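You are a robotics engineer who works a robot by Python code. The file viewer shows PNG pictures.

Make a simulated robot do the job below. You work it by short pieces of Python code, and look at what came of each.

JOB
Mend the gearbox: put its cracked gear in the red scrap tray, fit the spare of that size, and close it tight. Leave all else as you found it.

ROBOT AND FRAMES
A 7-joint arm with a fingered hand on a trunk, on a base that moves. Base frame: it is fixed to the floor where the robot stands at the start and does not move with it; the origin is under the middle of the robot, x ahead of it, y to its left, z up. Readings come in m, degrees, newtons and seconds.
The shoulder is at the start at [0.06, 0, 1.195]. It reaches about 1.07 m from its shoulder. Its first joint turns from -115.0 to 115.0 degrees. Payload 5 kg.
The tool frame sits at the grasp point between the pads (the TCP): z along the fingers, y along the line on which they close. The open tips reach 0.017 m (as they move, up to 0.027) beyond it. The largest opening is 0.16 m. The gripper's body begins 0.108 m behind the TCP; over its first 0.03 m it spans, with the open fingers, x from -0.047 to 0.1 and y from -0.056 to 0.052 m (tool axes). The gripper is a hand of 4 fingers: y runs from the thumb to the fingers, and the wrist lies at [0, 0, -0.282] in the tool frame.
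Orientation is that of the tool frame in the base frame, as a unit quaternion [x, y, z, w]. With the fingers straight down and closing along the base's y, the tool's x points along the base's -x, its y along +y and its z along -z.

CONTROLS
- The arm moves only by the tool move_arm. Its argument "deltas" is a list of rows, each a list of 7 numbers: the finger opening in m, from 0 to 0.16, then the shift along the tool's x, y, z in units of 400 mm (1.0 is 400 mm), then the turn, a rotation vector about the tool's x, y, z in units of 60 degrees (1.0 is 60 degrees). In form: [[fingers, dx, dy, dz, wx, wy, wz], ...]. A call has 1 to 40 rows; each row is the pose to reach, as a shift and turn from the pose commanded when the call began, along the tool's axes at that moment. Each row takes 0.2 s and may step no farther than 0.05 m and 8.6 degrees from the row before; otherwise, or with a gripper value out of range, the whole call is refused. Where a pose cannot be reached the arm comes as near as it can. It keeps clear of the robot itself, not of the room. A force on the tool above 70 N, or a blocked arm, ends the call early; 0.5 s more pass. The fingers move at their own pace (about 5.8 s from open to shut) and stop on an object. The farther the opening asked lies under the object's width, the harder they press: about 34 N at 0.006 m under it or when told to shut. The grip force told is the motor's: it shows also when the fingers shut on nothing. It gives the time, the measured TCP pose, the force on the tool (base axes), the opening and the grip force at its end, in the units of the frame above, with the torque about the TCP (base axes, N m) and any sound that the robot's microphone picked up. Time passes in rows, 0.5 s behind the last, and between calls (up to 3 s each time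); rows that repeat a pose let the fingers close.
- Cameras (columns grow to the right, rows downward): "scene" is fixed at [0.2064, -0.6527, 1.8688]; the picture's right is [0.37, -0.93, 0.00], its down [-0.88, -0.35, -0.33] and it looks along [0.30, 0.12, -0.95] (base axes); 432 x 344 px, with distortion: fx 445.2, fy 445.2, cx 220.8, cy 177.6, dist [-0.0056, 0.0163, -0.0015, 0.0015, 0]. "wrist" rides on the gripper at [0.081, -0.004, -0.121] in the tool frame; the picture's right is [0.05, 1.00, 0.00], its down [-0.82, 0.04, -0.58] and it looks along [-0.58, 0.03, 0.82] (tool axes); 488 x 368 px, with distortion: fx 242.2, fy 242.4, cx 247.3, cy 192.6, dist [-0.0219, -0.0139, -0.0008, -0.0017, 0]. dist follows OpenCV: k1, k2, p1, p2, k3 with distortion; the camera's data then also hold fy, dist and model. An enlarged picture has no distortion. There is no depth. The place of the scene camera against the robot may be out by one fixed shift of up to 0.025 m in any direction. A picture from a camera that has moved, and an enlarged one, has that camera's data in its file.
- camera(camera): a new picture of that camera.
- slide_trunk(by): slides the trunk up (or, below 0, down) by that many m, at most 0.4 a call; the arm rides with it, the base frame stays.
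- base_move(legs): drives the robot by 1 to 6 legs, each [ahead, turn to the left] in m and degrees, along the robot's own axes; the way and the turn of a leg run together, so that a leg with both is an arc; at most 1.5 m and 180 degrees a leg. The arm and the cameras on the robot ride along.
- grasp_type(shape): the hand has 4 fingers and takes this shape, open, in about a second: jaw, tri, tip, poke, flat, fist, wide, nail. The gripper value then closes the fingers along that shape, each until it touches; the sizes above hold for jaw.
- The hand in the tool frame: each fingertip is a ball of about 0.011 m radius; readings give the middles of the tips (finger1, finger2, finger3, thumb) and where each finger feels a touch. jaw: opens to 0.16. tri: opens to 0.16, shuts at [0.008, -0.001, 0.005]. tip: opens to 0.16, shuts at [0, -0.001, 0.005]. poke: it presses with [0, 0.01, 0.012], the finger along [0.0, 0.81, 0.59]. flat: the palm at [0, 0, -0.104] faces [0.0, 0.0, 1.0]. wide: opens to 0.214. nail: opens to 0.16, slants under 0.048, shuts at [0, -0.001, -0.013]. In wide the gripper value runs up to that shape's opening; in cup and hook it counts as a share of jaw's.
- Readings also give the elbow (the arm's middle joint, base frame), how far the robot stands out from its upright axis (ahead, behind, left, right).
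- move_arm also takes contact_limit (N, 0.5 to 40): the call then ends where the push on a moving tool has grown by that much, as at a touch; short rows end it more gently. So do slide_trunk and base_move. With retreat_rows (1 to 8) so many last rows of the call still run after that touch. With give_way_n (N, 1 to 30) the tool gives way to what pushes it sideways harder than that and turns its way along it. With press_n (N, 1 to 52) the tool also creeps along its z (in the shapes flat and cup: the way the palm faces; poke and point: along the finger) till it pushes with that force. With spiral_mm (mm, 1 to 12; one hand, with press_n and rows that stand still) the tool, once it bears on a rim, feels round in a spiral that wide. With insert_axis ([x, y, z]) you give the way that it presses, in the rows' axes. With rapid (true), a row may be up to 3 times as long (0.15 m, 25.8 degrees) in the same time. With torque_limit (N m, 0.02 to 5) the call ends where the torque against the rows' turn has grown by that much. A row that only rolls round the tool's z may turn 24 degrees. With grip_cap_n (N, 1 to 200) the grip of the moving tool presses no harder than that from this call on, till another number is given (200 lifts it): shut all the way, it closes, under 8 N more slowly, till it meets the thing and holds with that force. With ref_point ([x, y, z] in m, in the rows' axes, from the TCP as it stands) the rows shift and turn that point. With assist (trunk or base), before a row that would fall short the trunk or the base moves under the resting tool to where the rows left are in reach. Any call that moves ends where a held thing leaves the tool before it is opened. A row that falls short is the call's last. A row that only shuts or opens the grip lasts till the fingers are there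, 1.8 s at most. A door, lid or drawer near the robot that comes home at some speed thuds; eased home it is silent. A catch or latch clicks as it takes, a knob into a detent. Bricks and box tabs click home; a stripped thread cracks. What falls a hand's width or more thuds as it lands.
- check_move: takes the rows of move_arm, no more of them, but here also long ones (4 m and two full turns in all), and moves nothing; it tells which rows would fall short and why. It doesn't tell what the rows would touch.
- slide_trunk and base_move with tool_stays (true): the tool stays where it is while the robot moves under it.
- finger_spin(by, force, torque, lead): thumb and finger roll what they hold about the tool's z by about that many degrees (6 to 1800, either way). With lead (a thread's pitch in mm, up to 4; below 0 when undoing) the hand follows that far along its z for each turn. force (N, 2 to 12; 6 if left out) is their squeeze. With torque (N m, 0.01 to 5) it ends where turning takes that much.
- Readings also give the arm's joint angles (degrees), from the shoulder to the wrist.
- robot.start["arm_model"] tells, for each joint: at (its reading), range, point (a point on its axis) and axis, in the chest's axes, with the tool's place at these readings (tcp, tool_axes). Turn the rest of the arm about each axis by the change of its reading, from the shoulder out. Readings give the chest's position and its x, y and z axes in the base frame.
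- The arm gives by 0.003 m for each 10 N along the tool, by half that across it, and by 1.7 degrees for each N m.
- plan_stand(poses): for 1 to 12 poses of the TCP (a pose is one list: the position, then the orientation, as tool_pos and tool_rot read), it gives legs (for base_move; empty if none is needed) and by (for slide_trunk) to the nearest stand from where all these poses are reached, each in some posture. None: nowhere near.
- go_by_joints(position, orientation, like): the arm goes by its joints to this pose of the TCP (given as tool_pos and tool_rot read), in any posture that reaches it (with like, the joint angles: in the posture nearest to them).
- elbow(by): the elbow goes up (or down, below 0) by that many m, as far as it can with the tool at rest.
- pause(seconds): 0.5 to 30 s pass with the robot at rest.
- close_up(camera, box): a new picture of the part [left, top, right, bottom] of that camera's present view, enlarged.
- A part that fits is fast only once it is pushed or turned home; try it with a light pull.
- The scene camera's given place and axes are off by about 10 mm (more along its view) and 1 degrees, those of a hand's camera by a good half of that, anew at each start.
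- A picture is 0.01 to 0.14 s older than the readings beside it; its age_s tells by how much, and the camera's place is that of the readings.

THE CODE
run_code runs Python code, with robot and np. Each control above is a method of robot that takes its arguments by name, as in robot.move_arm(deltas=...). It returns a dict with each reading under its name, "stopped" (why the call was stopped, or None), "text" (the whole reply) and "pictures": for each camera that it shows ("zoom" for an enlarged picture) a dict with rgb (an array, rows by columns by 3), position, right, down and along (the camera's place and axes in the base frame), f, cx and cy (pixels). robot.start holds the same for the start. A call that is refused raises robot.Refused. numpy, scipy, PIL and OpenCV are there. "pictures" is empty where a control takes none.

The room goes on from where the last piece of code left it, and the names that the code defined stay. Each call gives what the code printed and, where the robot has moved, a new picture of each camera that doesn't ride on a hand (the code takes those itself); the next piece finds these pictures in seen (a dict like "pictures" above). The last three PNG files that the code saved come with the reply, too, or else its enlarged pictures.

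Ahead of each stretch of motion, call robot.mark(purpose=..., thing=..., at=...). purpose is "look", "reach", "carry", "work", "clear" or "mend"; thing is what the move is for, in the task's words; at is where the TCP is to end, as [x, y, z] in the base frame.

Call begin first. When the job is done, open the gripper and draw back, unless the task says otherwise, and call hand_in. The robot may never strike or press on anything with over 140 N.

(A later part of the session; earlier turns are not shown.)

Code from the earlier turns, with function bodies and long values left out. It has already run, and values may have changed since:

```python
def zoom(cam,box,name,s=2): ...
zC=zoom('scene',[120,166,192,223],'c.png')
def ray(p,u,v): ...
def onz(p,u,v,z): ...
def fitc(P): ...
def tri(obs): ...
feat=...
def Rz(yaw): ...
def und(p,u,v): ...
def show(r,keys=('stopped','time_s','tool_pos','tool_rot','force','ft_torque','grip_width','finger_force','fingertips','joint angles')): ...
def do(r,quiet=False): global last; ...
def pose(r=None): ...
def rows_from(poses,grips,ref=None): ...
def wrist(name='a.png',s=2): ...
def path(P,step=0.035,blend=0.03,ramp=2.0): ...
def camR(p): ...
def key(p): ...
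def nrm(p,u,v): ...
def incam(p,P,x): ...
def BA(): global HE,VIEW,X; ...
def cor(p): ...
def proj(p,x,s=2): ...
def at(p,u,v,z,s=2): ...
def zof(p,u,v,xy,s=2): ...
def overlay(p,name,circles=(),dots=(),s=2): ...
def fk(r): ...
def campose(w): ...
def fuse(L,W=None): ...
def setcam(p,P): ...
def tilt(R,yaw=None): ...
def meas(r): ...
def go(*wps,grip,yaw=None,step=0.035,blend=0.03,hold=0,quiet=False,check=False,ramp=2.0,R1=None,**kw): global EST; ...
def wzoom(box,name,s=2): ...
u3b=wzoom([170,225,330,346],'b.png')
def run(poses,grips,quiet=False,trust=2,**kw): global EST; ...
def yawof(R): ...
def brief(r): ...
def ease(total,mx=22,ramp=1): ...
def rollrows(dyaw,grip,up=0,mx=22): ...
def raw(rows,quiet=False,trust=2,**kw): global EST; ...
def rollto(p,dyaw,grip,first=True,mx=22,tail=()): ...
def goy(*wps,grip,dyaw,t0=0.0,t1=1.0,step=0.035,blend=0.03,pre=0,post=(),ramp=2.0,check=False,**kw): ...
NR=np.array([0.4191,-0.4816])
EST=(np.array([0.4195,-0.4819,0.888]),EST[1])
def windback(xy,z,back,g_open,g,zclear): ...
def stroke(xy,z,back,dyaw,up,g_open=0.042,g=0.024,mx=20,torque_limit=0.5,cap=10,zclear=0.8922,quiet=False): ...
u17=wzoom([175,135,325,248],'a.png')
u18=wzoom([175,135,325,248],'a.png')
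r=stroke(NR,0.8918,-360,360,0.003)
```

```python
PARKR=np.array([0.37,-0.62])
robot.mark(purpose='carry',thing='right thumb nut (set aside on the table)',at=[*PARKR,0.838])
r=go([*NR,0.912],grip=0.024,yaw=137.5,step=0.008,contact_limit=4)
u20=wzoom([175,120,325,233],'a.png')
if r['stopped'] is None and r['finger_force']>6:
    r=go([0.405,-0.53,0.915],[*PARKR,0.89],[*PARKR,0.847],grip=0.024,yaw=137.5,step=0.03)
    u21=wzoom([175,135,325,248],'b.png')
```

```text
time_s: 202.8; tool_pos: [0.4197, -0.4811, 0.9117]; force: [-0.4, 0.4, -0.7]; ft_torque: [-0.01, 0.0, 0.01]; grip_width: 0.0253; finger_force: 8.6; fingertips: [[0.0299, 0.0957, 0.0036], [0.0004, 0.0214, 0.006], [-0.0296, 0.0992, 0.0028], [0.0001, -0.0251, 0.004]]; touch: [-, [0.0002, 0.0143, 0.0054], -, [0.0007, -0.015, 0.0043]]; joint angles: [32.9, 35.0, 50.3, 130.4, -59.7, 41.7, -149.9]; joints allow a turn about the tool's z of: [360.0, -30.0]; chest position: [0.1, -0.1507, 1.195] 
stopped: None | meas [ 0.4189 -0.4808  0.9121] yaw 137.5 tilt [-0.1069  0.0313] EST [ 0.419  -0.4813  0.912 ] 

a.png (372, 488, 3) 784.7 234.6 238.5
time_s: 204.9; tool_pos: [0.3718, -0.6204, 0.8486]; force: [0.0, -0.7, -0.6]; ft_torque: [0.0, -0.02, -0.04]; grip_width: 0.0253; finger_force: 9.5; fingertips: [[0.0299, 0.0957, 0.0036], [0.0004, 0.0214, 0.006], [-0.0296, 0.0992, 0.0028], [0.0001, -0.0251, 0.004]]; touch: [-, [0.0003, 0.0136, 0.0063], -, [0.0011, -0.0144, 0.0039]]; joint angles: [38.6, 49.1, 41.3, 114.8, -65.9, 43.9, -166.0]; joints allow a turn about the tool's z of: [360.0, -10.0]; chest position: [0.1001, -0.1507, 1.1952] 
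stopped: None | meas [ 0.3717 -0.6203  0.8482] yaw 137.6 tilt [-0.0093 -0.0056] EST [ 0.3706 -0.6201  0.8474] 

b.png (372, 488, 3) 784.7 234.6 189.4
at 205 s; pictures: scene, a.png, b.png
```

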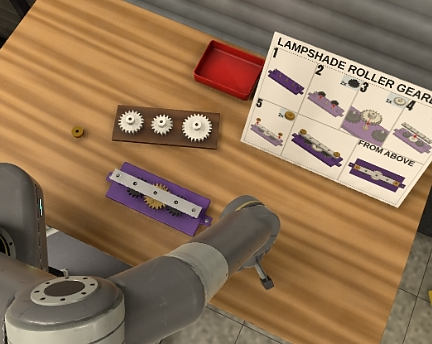

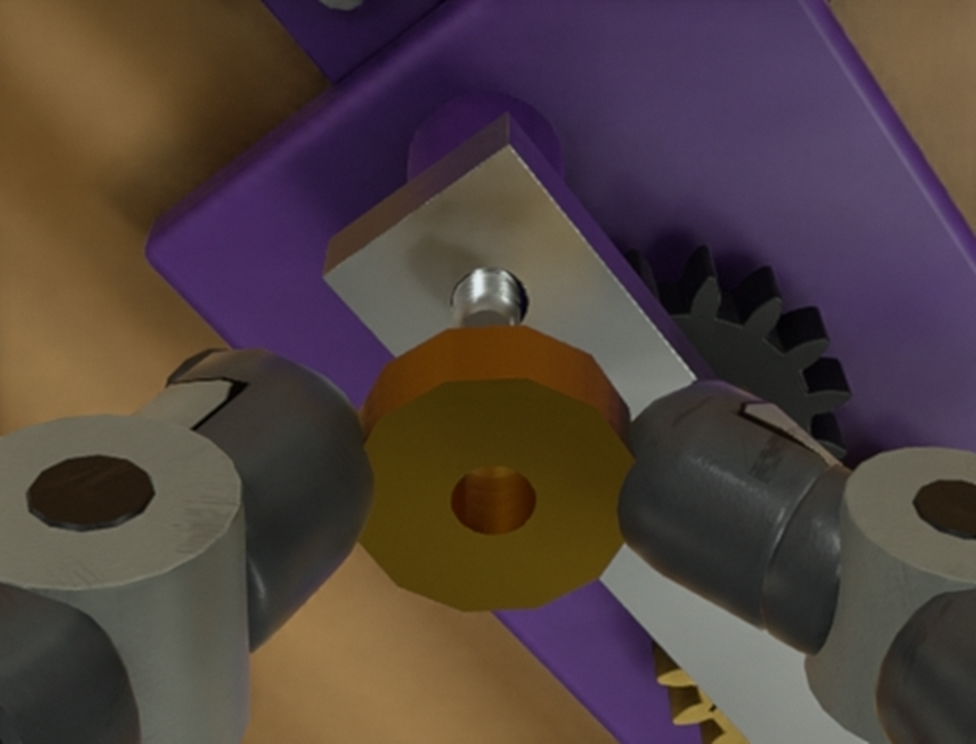

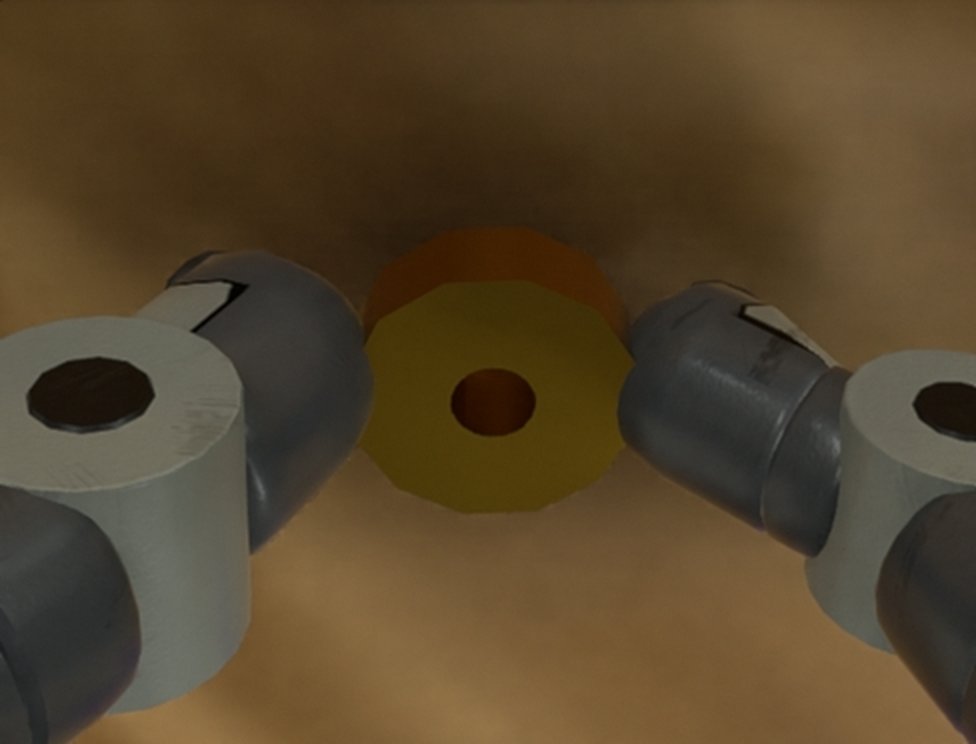

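```python
r=go([*PARKR,0.833],grip=0.024,yaw=137.5,step=0.002,ramp=0,contact_limit=2.5)
PR_pose=EST
robot.mark(purpose='clear',thing='right thumb nut',at=[*PARKR,0.867])
def letgo(g,up=0.028): return raw([[g,0,0,0,0,0,0]]+[[g,0,0,-d*up/0.4,0,0,0] for d in (0.15,0.5,1)])
r=letgo(0.044)
u22=wzoom([175,105,325,218],'a.png')
sB1=zoom('scene',[98,150,170,207],'b.png'); sB2=zoom('scene',[150,182,222,239],'c.png')
```

```text
time_s: 206.7; tool_pos: [0.3693, -0.6221, 0.8384]; force: [-0.5, -0.6, 1.0]; ft_torque: [-0.03, -0.05, 0.0]; grip_width: 0.0254; finger_force: 9.2; fingertips: [[0.0299, 0.0957, 0.0036], [0.0004, 0.0214, 0.006], [-0.0296, 0.0992, 0.0028], [0.0001, -0.0251, 0.004]]; touch: [-, [-0.002, 0.0141, 0.0063], -, [0.0005, -0.0171, 0.0055]]; joint angles: [38.2, 50.0, 40.2, 114.6, -66.7, 42.8, -165.1]; joints allow a turn about the tool's z of: [360.0, -10.0]; chest position: [0.0998, -0.1507, 1.1951]; stopped in row 7: the force on the tool changed by as much as was asked; the commanded pose now lies on the row's line, as far along as the tool got 
stopped: stopped in row 7: the force on the tool changed by as much as was asked; the commanded pose now lies on the row's line, as far along as the tool got | meas [ 0.3688 -0.6221  0.8382] yaw 137.5 tilt [-0.1698 -0.0628] EST [ 0.3688 -0.6221  0.8382] 

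time_s: 208.8; tool_pos: [0.3679, -0.6195, 0.8648]; force: [-0.4, 0.4, 0.1]; ft_torque: [0.0, 0.02, -0.01]; grip_width: 0.0438; finger_force: 0.0; fingertips: [[0.03, 0.1215, -0.0137], [0.0003, 0.0336, 0.0057], [-0.03, 0.1249, -0.0149], [-0.0003, -0.0346, 0.0043]]; joint angles: [40.1, 47.0, 42.8, 115.6, -64.3, 45.1, -167.9]; joints allow a turn about the tool's z of: [360.0, -10.0]; chest position: [0.1, -0.1508, 1.1951] 
stopped: None | meas [ 0.3679 -0.6199  0.8649] yaw 137.5 tilt [-0.1436  0.0186] EST [ 0.3685 -0.6213  0.8658] 

a.png (372, 488, 3) 784.3 234.5 287.4
b.png (343, 432, 3) 2664.9 736.0 165.7
c.png (343, 432, 3) 2668.0 425.0 -26.0
at 209 s; pictures: scene, a.png, b.png, c.png
```

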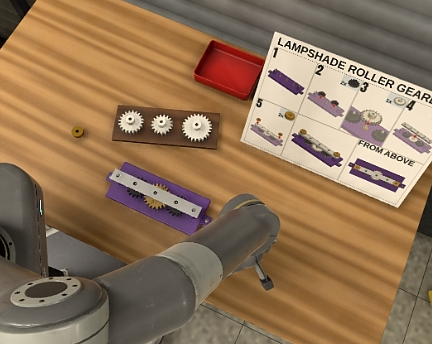

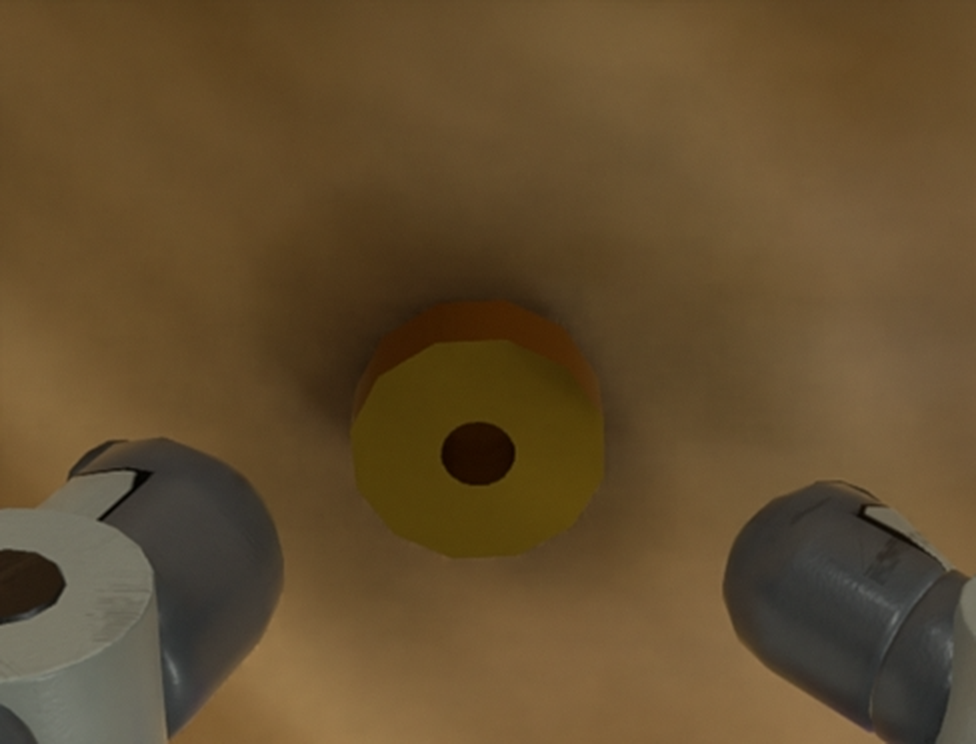

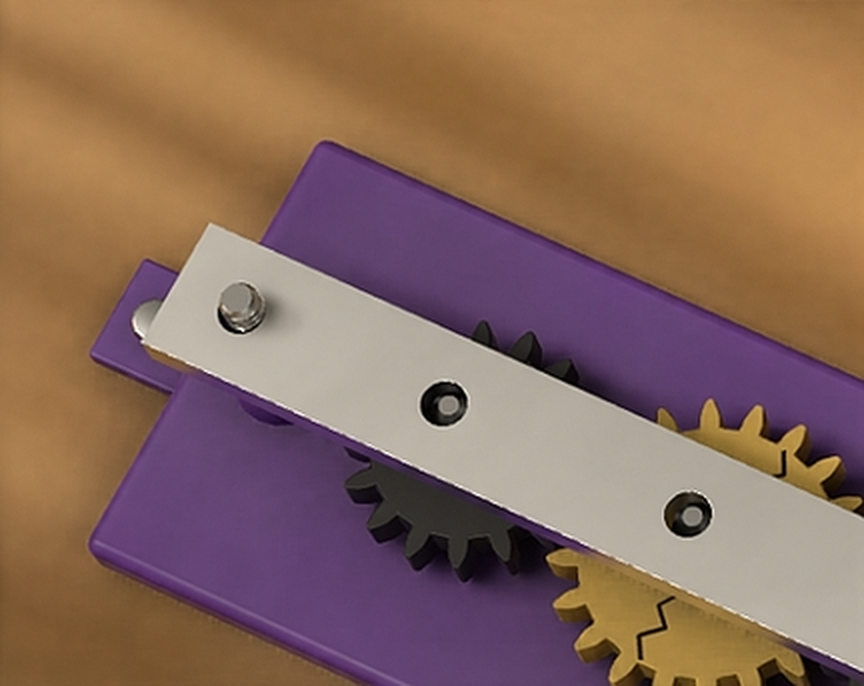

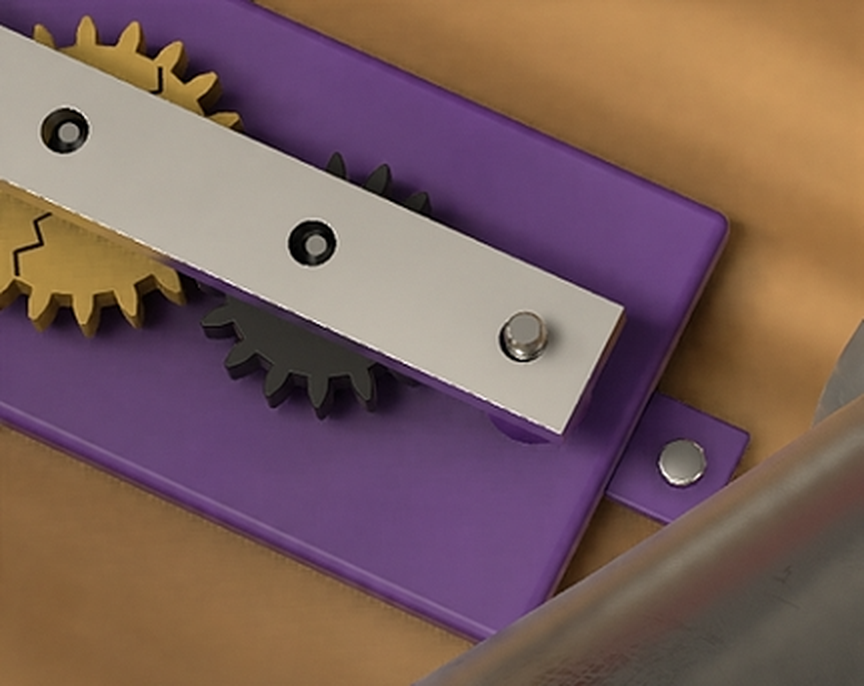

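```python
NUTR_T=at(u22,478.5,453.5,0.835); print(NUTR_T)
GM=np.array([0.4231,-0.3817]); YAW=-2.27
robot.mark(purpose='reach',thing='top bar of the gearbox',at=[*GM,0.879])
do(robot.grasp_type(shape='jaw'),True)
args=([0.372,-0.61,0.925],[GM[0],GM[1]+0.0005,0.93],[GM[0],GM[1]+0.0005,0.905]); kw=dict(grip=0.046,dyaw=YAW-yawof(EST[1]),t0=0.02,t1=0.95,blend=0.03)
print(goy(*args,check=True,**kw))
r=goy(*args,**kw)
w23=wrist('a.png'); u23=wzoom([175,105,325,218],'b.png'); print(u23['P'][0],proj(u23,X['hM']))
```

```text
[ 0.3693 -0.6211  0.835 ]
(21, 'every row is in reach\nfingertips at the last pose, as now bent (base frame): [[0.516, -0.354, 0.9], [0.51, -0.384, 0.898], [0.515, -0.414, 0.9], [0.335, -0.377, 0.9]]')
time_s: 214.4; tool_pos: [0.4235, -0.3814, 0.9056]; force: [-0.1, 0.5, -0.5]; ft_torque: [0.0, 0.01, 0.0]; grip_width: 0.0472; finger_force: 0.0; fingertips: [[0.0297, 0.0333, 0.0056], [0.001, 0.0329, 0.0056], [-0.0306, 0.033, 0.0063], [-0.0001, -0.0357, 0.0041]]; joint angles: [-1.8, 22.3, 23.7, 139.6, -30.2, 25.2, -14.2]; joints allow a turn about the tool's z of: [310.0, -190.0]; chest position: [0.0998, -0.1505, 1.1951] 
stopped: None | meas [ 0.4235 -0.3815  0.9055] yaw -2.1 tilt [0.2546 0.1093] EST [ 0.4232 -0.3813  0.9052] 

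b.png (372, 488, 3) 784.3 234.5 287.4
[ 0.4235 -0.3815  0.9053] [487.7881 435.4405]
at 214 s; pictures: scene, a.png, b.png
```

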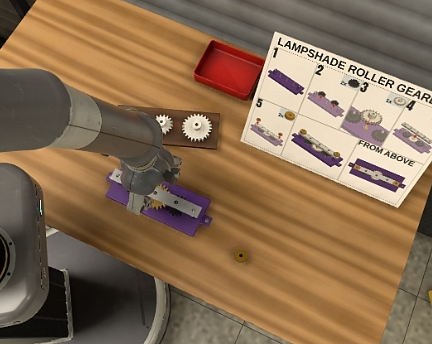

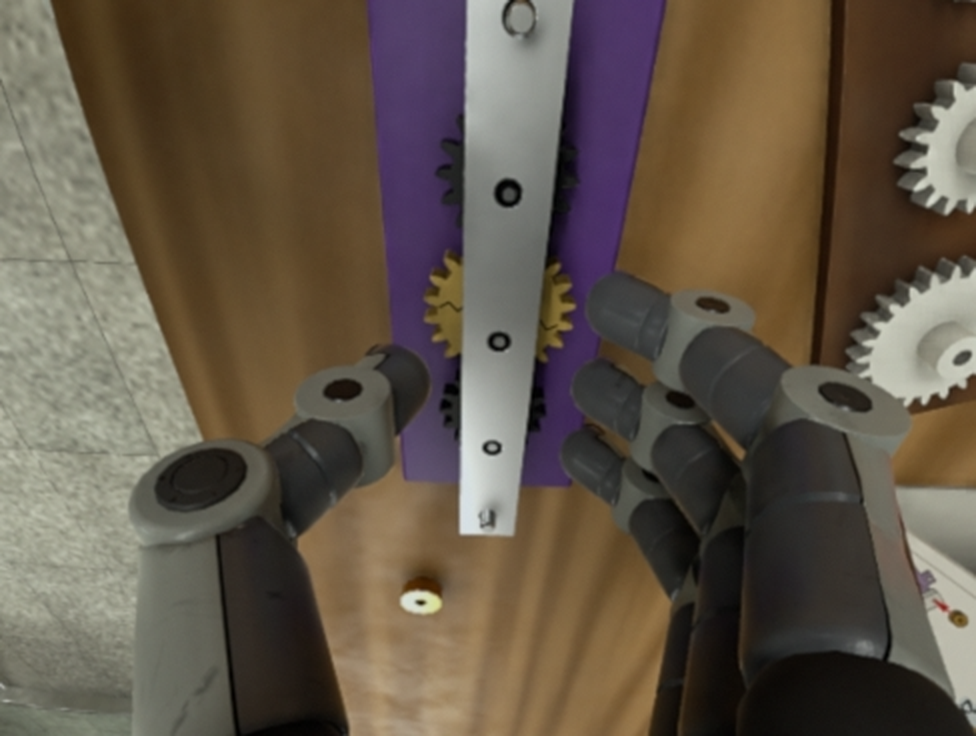

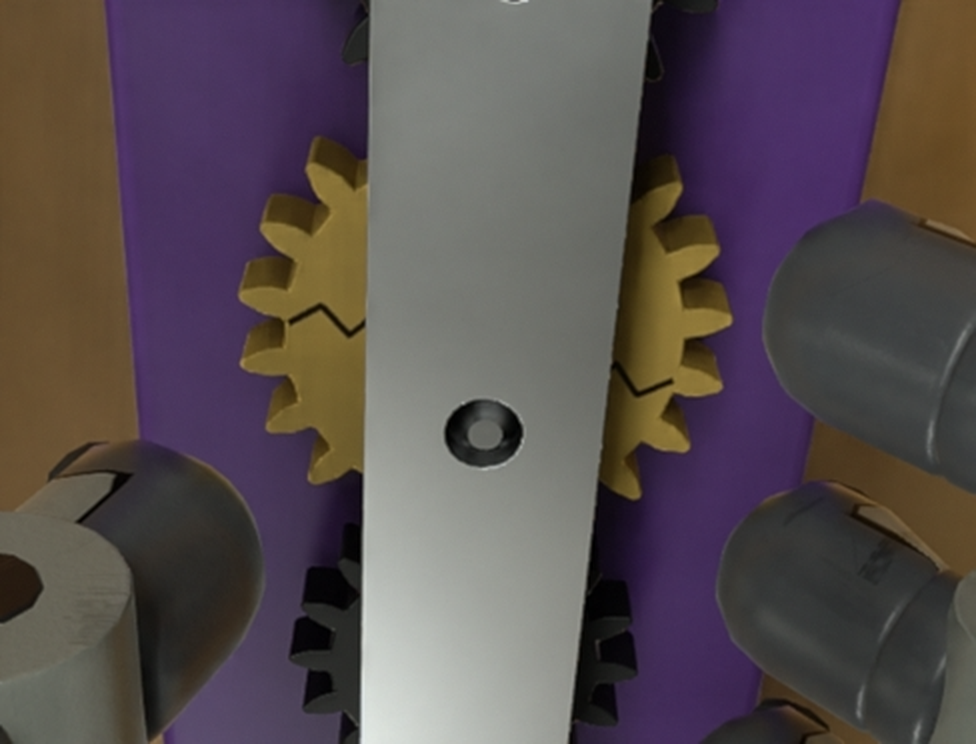

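```python
u23b=wzoom([185,245,287,322],'a.png'); s23=zoom('scene',[205,227,277,284],'b.png'); s23b=zoom('scene',[42,104,114,161],'c.png')
```

```text
a.png (372, 488, 3) 1148.2 297.4 -247.8
b.png (343, 432, 3) 2668.0 95.1 -295.8
c.png (343, 432, 3) 2661.9 1071.2 440.9
at 214 s; pictures: a.png, b.png, c.png
```

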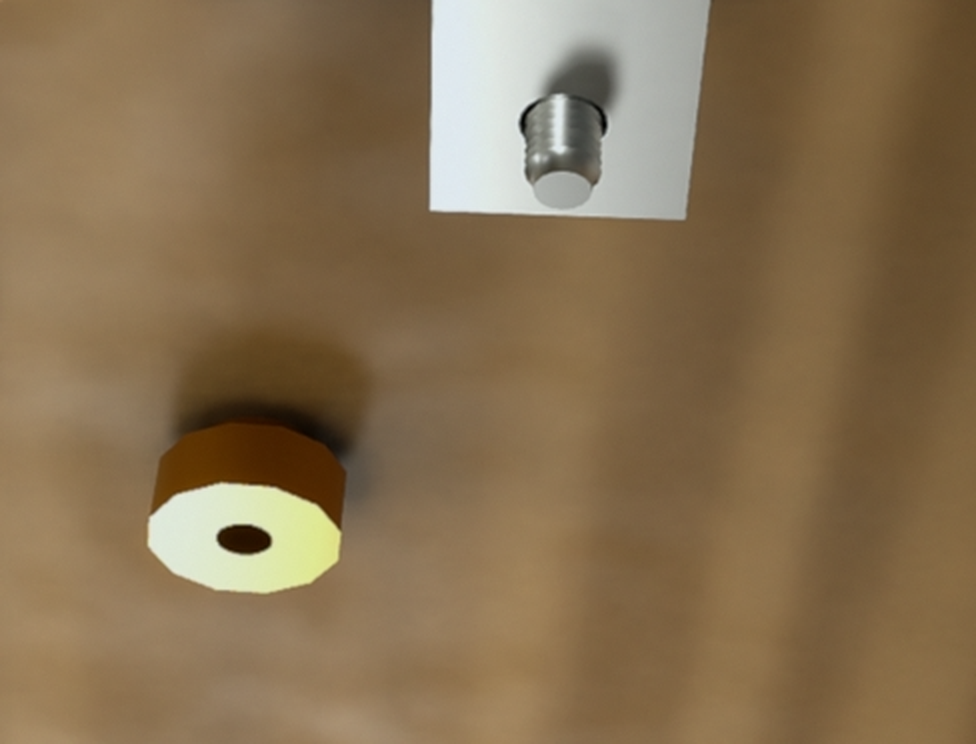

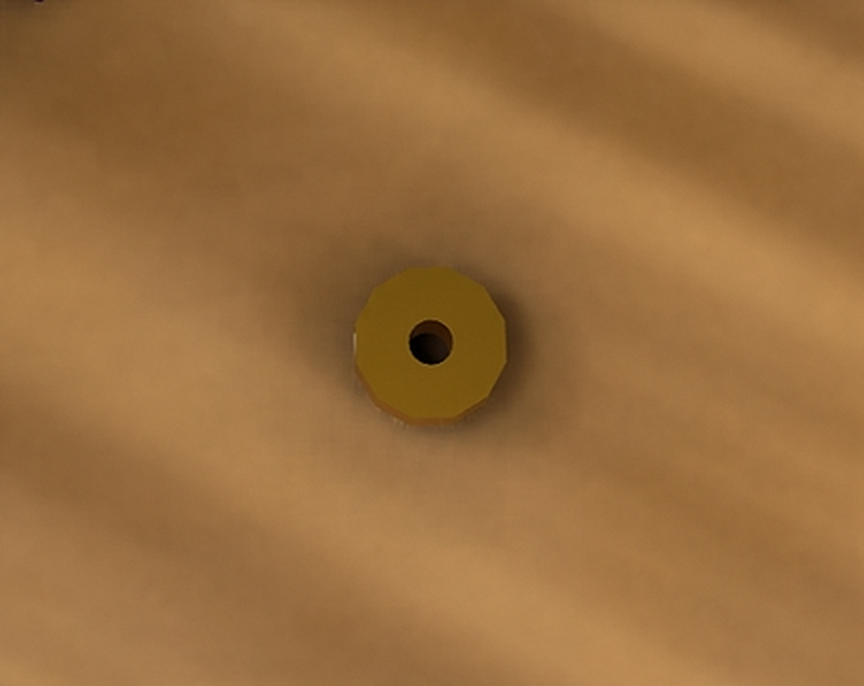

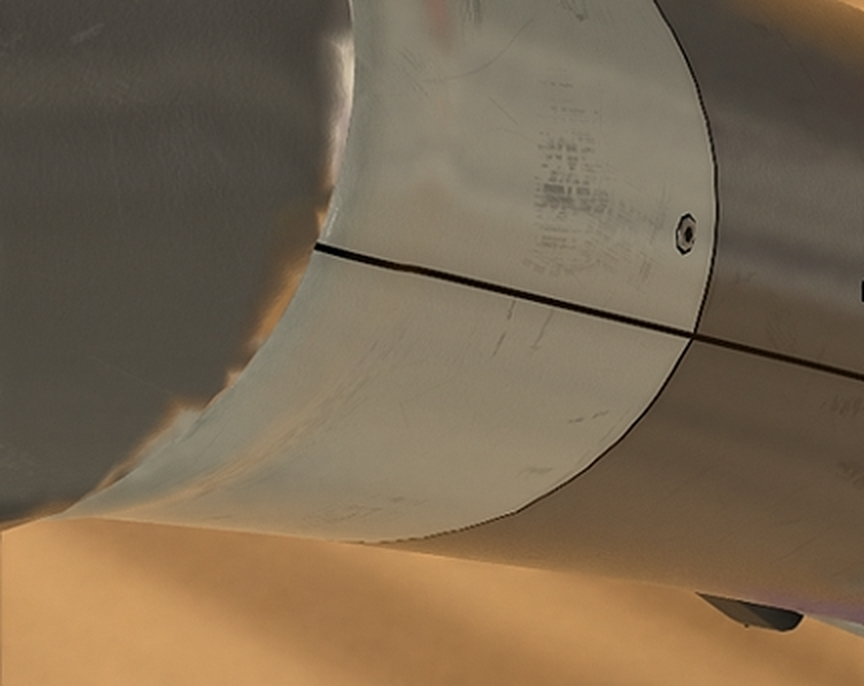

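```python
feat['nutRT']=[(u22,478.5/2,453.5/2),(u23b,244/2,539/2),(s23,431/2,342/2)]
feat['studR']=[(u23b,562.5/2,189.5/2),(sB2,525/2,327.5/2)]
feat['axM']=[(u23,486/2,433.5/2),(sB2,69/2,132.5/2),(u3b,456/2,300/2)]
feat['yT1']=[(u23,239/2,293/2),(zC,351/2,489/2)] if False else [(u23,239/2,293/2),(zC,315/2,457/2)]
import io,contextlib
def BAq(keys):
    b=io.StringIO()
    with contextlib.redirect_stdout(b): BA()
    print('\n'.join(l for l in b.getvalue().split('\n') if l.startswith(('cost',)+tuple(keys))))
BAq(['nut','h','stud','ax','yT','sp20'])
r=goy([GM[0],GM[1]+0.0005,0.8785],grip=0.046,dyaw=YAW-yawof(EST[1]),step=0.008,post=(0.023,0.023,0.023),grip_cap_n=12)
u24=wzoom([175,105,325,218],'a.png'); print(u24['P'][0]); w24=wrist('b.png')
```

```text
cost 49.1277050635726 107 HE [-0.0023 -0.0069 -0.0102] [-0.0296 -0.1885 -0.0379] [0.0004 0.0004 0.0009] radii [-0.0002 -0.0003]
nutL [ 0.4271 -0.282   0.8854] [0.0003 0.0004 0.0007]
nutR [ 0.4189 -0.4817  0.8855] [0.0003 0.0004 0.0007]
hL [ 0.4253 -0.3276  0.8704] [0.0003 0.0003 0.0007]
hM [ 0.4231 -0.3819  0.8704] [0.0003 0.0003 0.0007]
hR [ 0.4209 -0.436   0.8704] [0.0003 0.0003 0.0007]
sp20 [ 0.5794 -0.2333  0.8537] [0.0006 0.0005 0.0009]
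nutL1 [ 0.4267 -0.2821  0.8868] [0.0003 0.0003 0.0007]
nutRT [ 0.3699 -0.6206  0.8343] [0.0006 0.0005 0.001 ]
studR [ 0.419  -0.4818  0.8785] [0.0003 0.0004 0.0008]
axM [ 0.423  -0.3818  0.8694] [0.0003 0.0004 0.0007]
yT1 [ 0.3928 -0.3699  0.8569] [0.0003 0.0003 0.0008]
time_s: 217.8; tool_pos: [0.4235, -0.3793, 0.8804]; force: [-0.5, 0.0, 2.3]; mean force: [0.09, -0.04, 0.77]; ft_torque: [0.0, 0.0, 0.0]; grip_width: 0.0238; finger_force: 7.9; fingertips: [[0.0297, 0.0209, 0.0057], [-0.0001, 0.0214, 0.0064], [-0.0308, 0.0213, 0.0061], [-0.0006, -0.0243, 0.0033]]; touch: [[0.0302, 0.0122, 0.0084], [-0.0008, 0.0134, 0.0088], [-0.0302, 0.0129, 0.0098], [-0.0007, -0.0155, 0.0089]]; joint angles: [-6.1, 26.2, 19.1, 139.5, -33.0, 20.5, -9.0]; joints allow a turn about the tool's z of: [290.0, -190.0]; chest position: [0.1, -0.1506, 1.1951] 
stopped: None | meas [ 0.4234 -0.3802  0.8801] yaw -2.2 tilt [0.1965 0.0629] EST [ 0.4232 -0.3809  0.879 ] 

a.png (372, 488, 3) 784.3 234.5 287.4
[ 0.4234 -0.3805  0.8797]
at 218 s; pictures: scene, a.png, b.png
```

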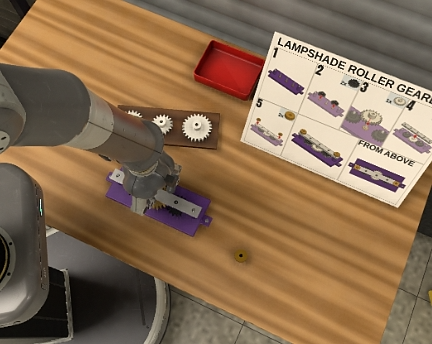

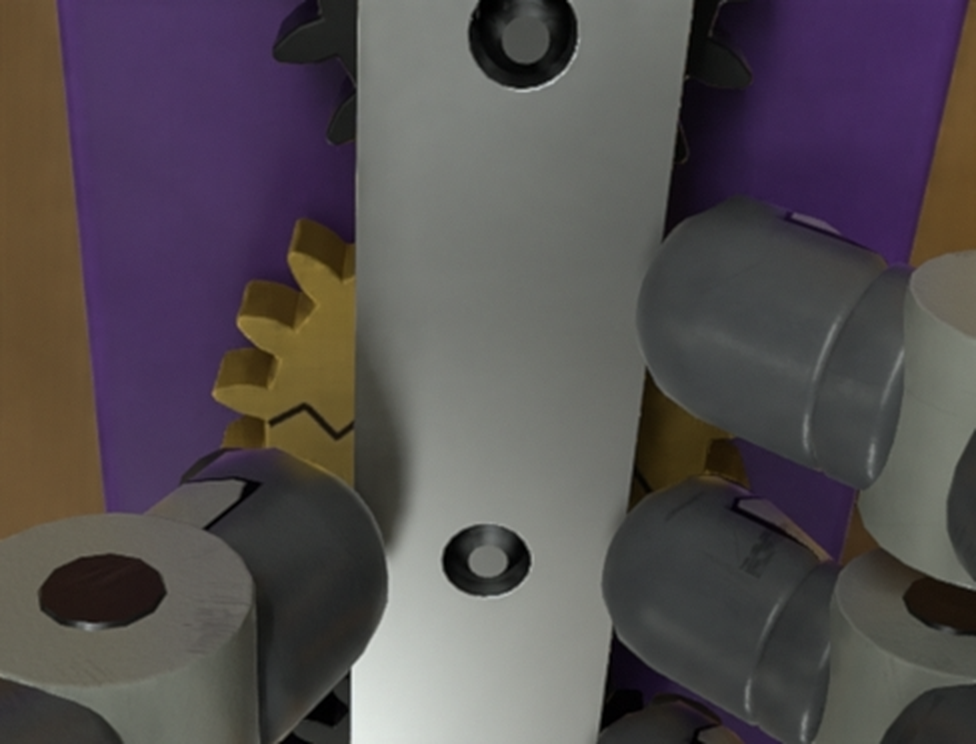

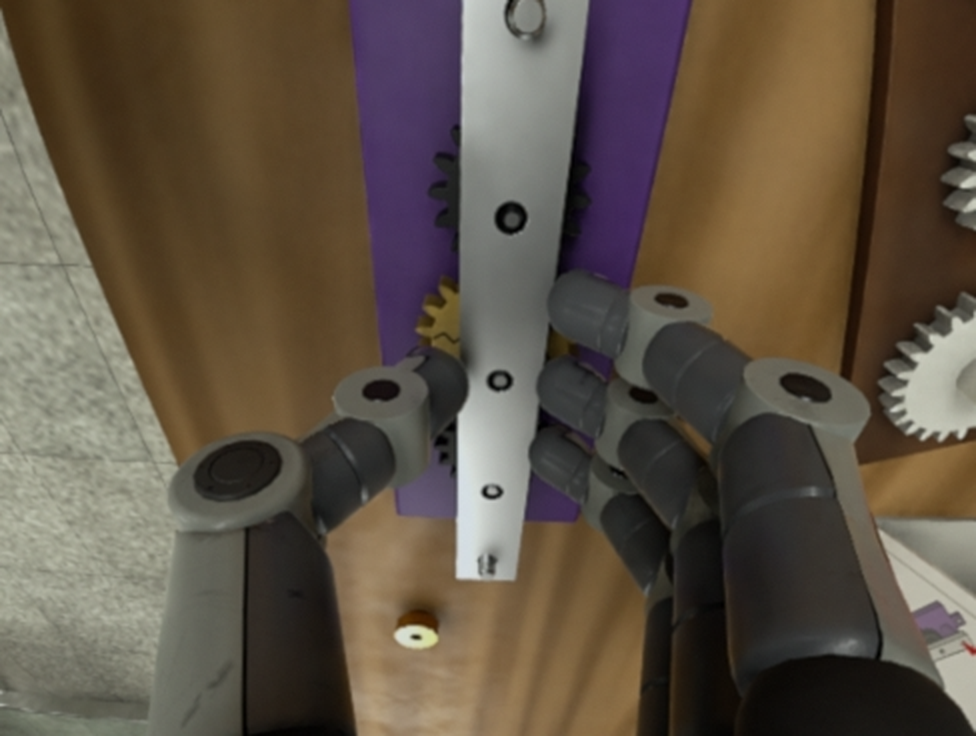

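```python
feat['yT1']=[(u23,239/2,293/2),(zC,351/2,489/2)]; BAq(['yT'])
BAR0=u24['P']; EST=fuse([EST,BAR0]); PARKB=np.array([0.475,-0.665])
robot.mark(purpose='carry',thing='top bar of the gearbox (set aside on the table)',at=[*PARKB,0.839])
r=raw([[0.019,0,0,0,0,0,0]]+[[0.019,0,0,-d/0.4,0,0,0] for d in (0.001,0.003,0.005,0.006)],grip_cap_n=12)
u25=wzoom([175,105,325,218],'a.png'); print(u25['P'][0]); w25=wrist('b.png')
```

```text
cost 43.69983294968603 107 HE [-0.0024 -0.0071 -0.0098] [-0.0951 -0.1528  0.0062] [0.0004 0.0004 0.0009] radii [-0.0001 -0.0003]
yT1 [ 0.3915 -0.3758  0.8447] [0.0003 0.0004 0.0008]
time_s: 219.3; tool_pos: [0.4228, -0.3801, 0.8852]; force: [0.1, -0.8, 2.2]; ft_torque: [-0.05, -0.01, 0.06]; grip_width: 0.019; finger_force: 5.1; fingertips: [[0.0303, 0.0172, 0.0053], [0.0004, 0.0182, 0.0071], [-0.0304, 0.0176, 0.0051], [0.0002, -0.0186, 0.0027]]; touch: [-, [0.0002, 0.0131, 0.0147], -, -]; joint angles: [-5.3, 25.2, 20.0, 139.7, -32.3, 21.4, -9.8]; joints allow a turn about the tool's z of: [290.0, -190.0]; chest position: [0.1, -0.1506, 1.1951] 
stopped: None | meas [ 0.4228 -0.3804  0.8854] yaw -2.6 tilt [0.1781 0.1272] EST [ 0.4231 -0.3806  0.8854] 

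a.png (372, 488, 3) 784.3 234.5 287.4
[ 0.4228 -0.3798  0.8855]
at 219 s; pictures: scene, a.png, b.png
```

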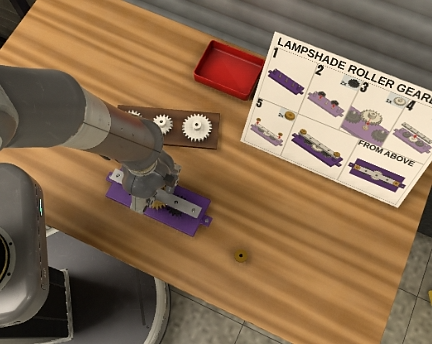

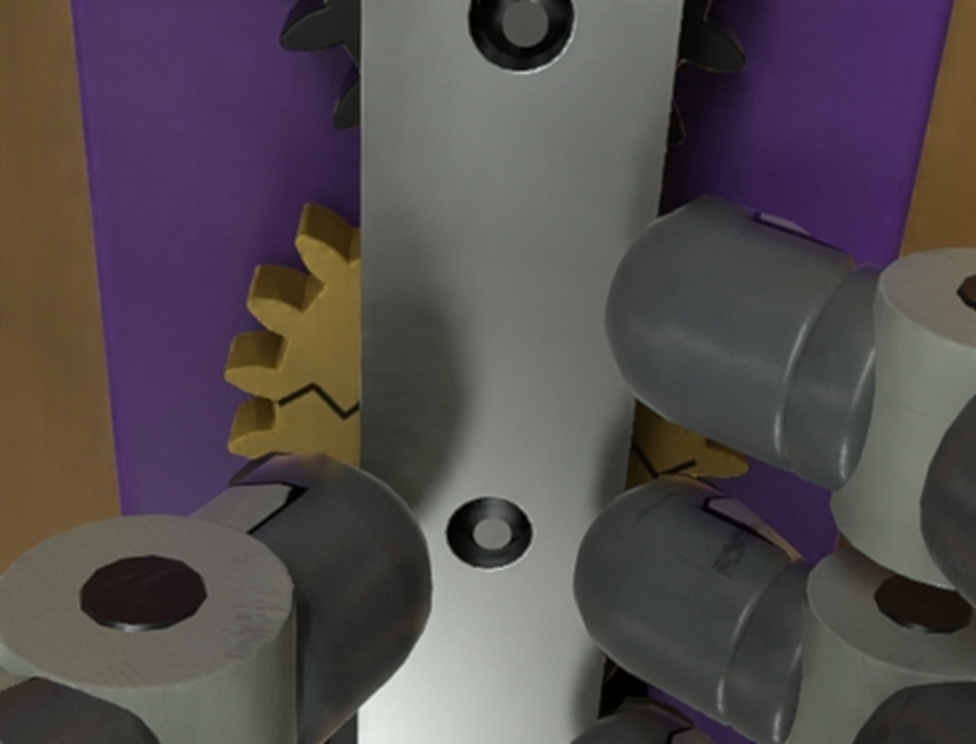

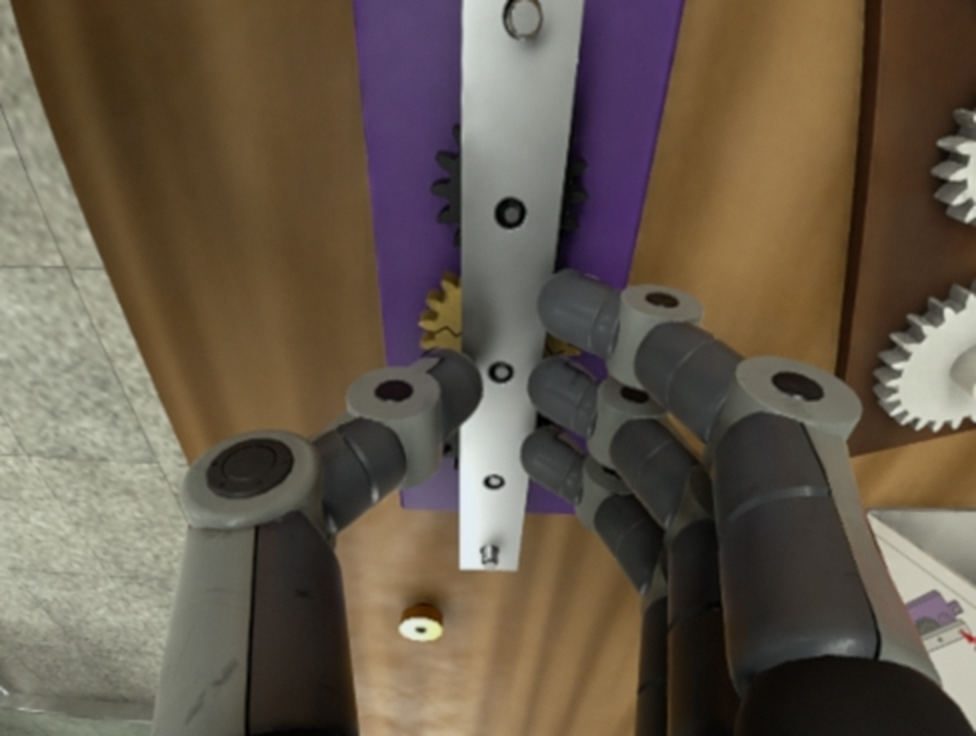

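```python
robot.mark(purpose='mend',thing='top bar of the gearbox (grip it deeper)',at=[*GM,0.871])
r=goy([GM[0],GM[1]+0.0003,0.8708],grip=0.042,dyaw=YAW-yawof(EST[1]),step=0.006,pre=1,post=(0.022,0.022,0.022),grip_cap_n=14)
u26=wzoom([175,105,325,218],'a.png'); print(u26['P'][0]); w26=wrist('b.png')
```

```text
time_s: 223.0; tool_pos: [0.4226, -0.3819, 0.8708]; force: [-2.1, -0.4, 0.2]; mean force: [-1.84, -0.11, 0.05]; ft_torque: [0.02, 0.01, 0.0]; grip_width: 0.0262; finger_force: 14.0; fingertips: [[0.03, 0.0222, 0.0061], [0.0, 0.0216, 0.0062], [-0.0297, 0.0221, 0.0057], [0.0, -0.0239, 0.0026]]; touch: [[0.0295, 0.0141, 0.0067], [0.0011, 0.0142, 0.0064], [-0.0302, 0.0143, 0.0067], [-0.0001, -0.0142, 0.0041]]; joint angles: [-8.4, 27.4, 16.8, 139.5, -34.2, 18.5, -6.8]; joints allow a turn about the tool's z of: [290.0, -190.0]; chest position: [0.0998, -0.1506, 1.1951] 
stopped: None | meas [ 0.423  -0.3818  0.871 ] yaw -2.1 tilt [-0.2178  0.053 ] EST [ 0.4231 -0.3815  0.8709] 

a.png (372, 488, 3) 784.3 234.5 287.4
[ 0.4232 -0.3819  0.8709]
at 223 s; pictures: scene, a.png, b.png
```

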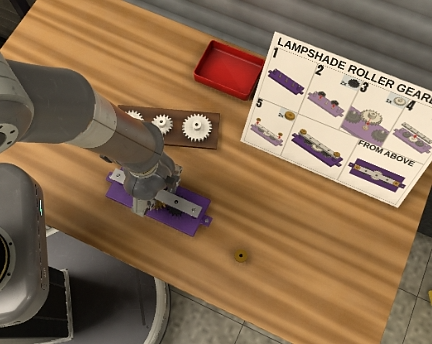

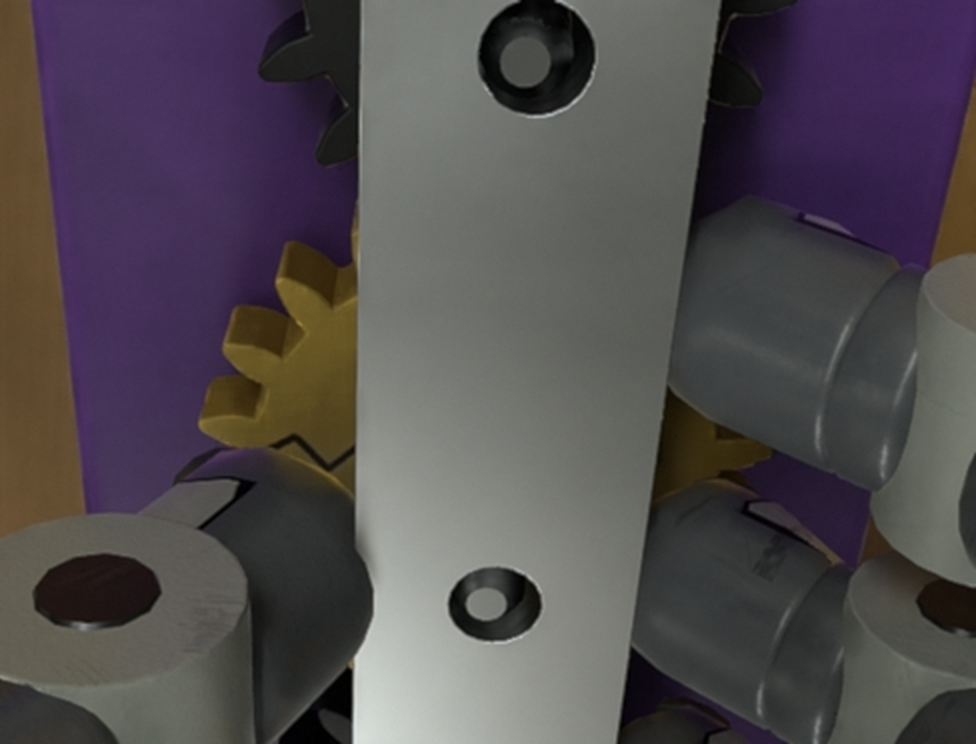

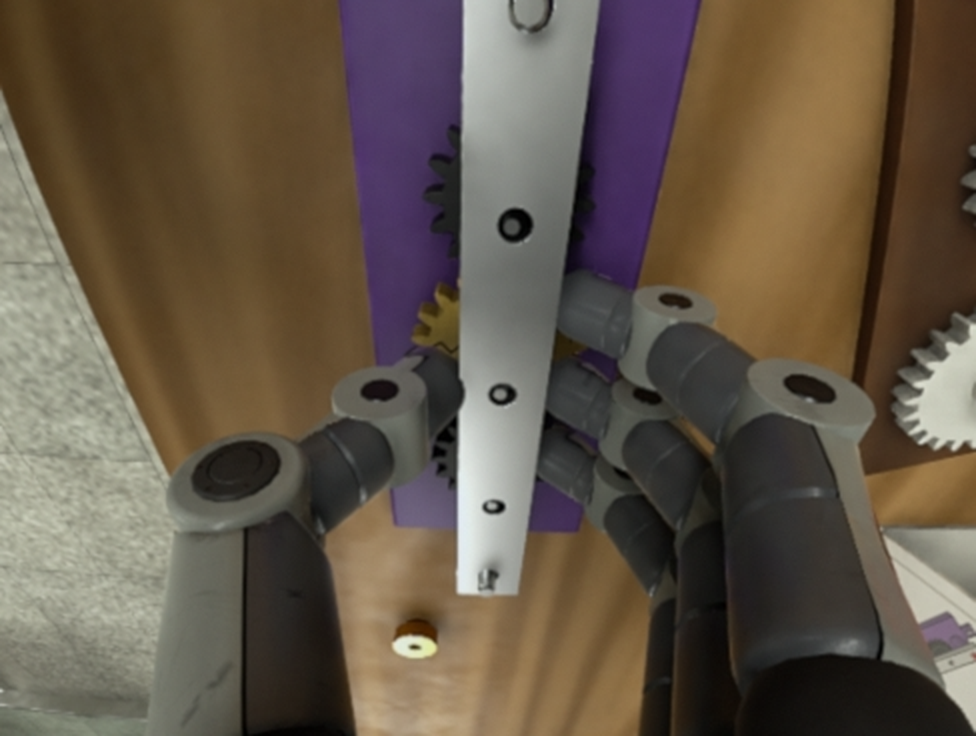

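```python
BAR0=u26['P']
robot.mark(purpose='carry',thing='top bar of the gearbox (rest it on the unused spares)',at=[0.626,-0.384,0.864])
r=goy([0.4225,-0.3815,0.873],[0.4225,-0.3815,0.895],grip=0.022,dyaw=0,step=0.004,blend=0.002,contact_limit=8)
u27=wzoom([175,105,325,218],'a.png'); print(u27['P'][0]); w27=wrist('b.png'); u27b=wzoom([195,250,297,327],'c.png')
```

```text
time_s: 225.1; tool_pos: [0.4231, -0.3809, 0.8944]; force: [0.0, -0.8, -1.3]; ft_torque: [0.06, -0.03, -0.02]; grip_width: 0.026; finger_force: 14.1; fingertips: [[0.03, 0.0222, 0.0061], [0.0, 0.0216, 0.0062], [-0.0303, 0.023, 0.0064], [0.0, -0.0239, 0.0026]]; touch: [[0.0292, 0.0131, 0.0043], [0.0004, 0.014, 0.0058], [-0.0298, 0.014, 0.0058], [0.0001, -0.0139, 0.0041]]; joint angles: [-4.4, 23.8, 21.0, 139.9, -31.7, 22.5, -11.3]; joints allow a turn about the tool's z of: [310.0, -190.0]; chest position: [0.1, -0.1507, 1.1951] 
stopped: None | meas [ 0.4231 -0.3814  0.8941] yaw -2.1 tilt [-0.1436 -0.095 ] EST [ 0.4227 -0.3815  0.8947] 

a.png (372, 488, 3) 784.3 234.5 287.4
[ 0.4228 -0.3813  0.8943]
c.png (372, 488, 3) 1146.2 249.1 -271.3
at 225 s; pictures: scene, a.png, b.png, c.png
```

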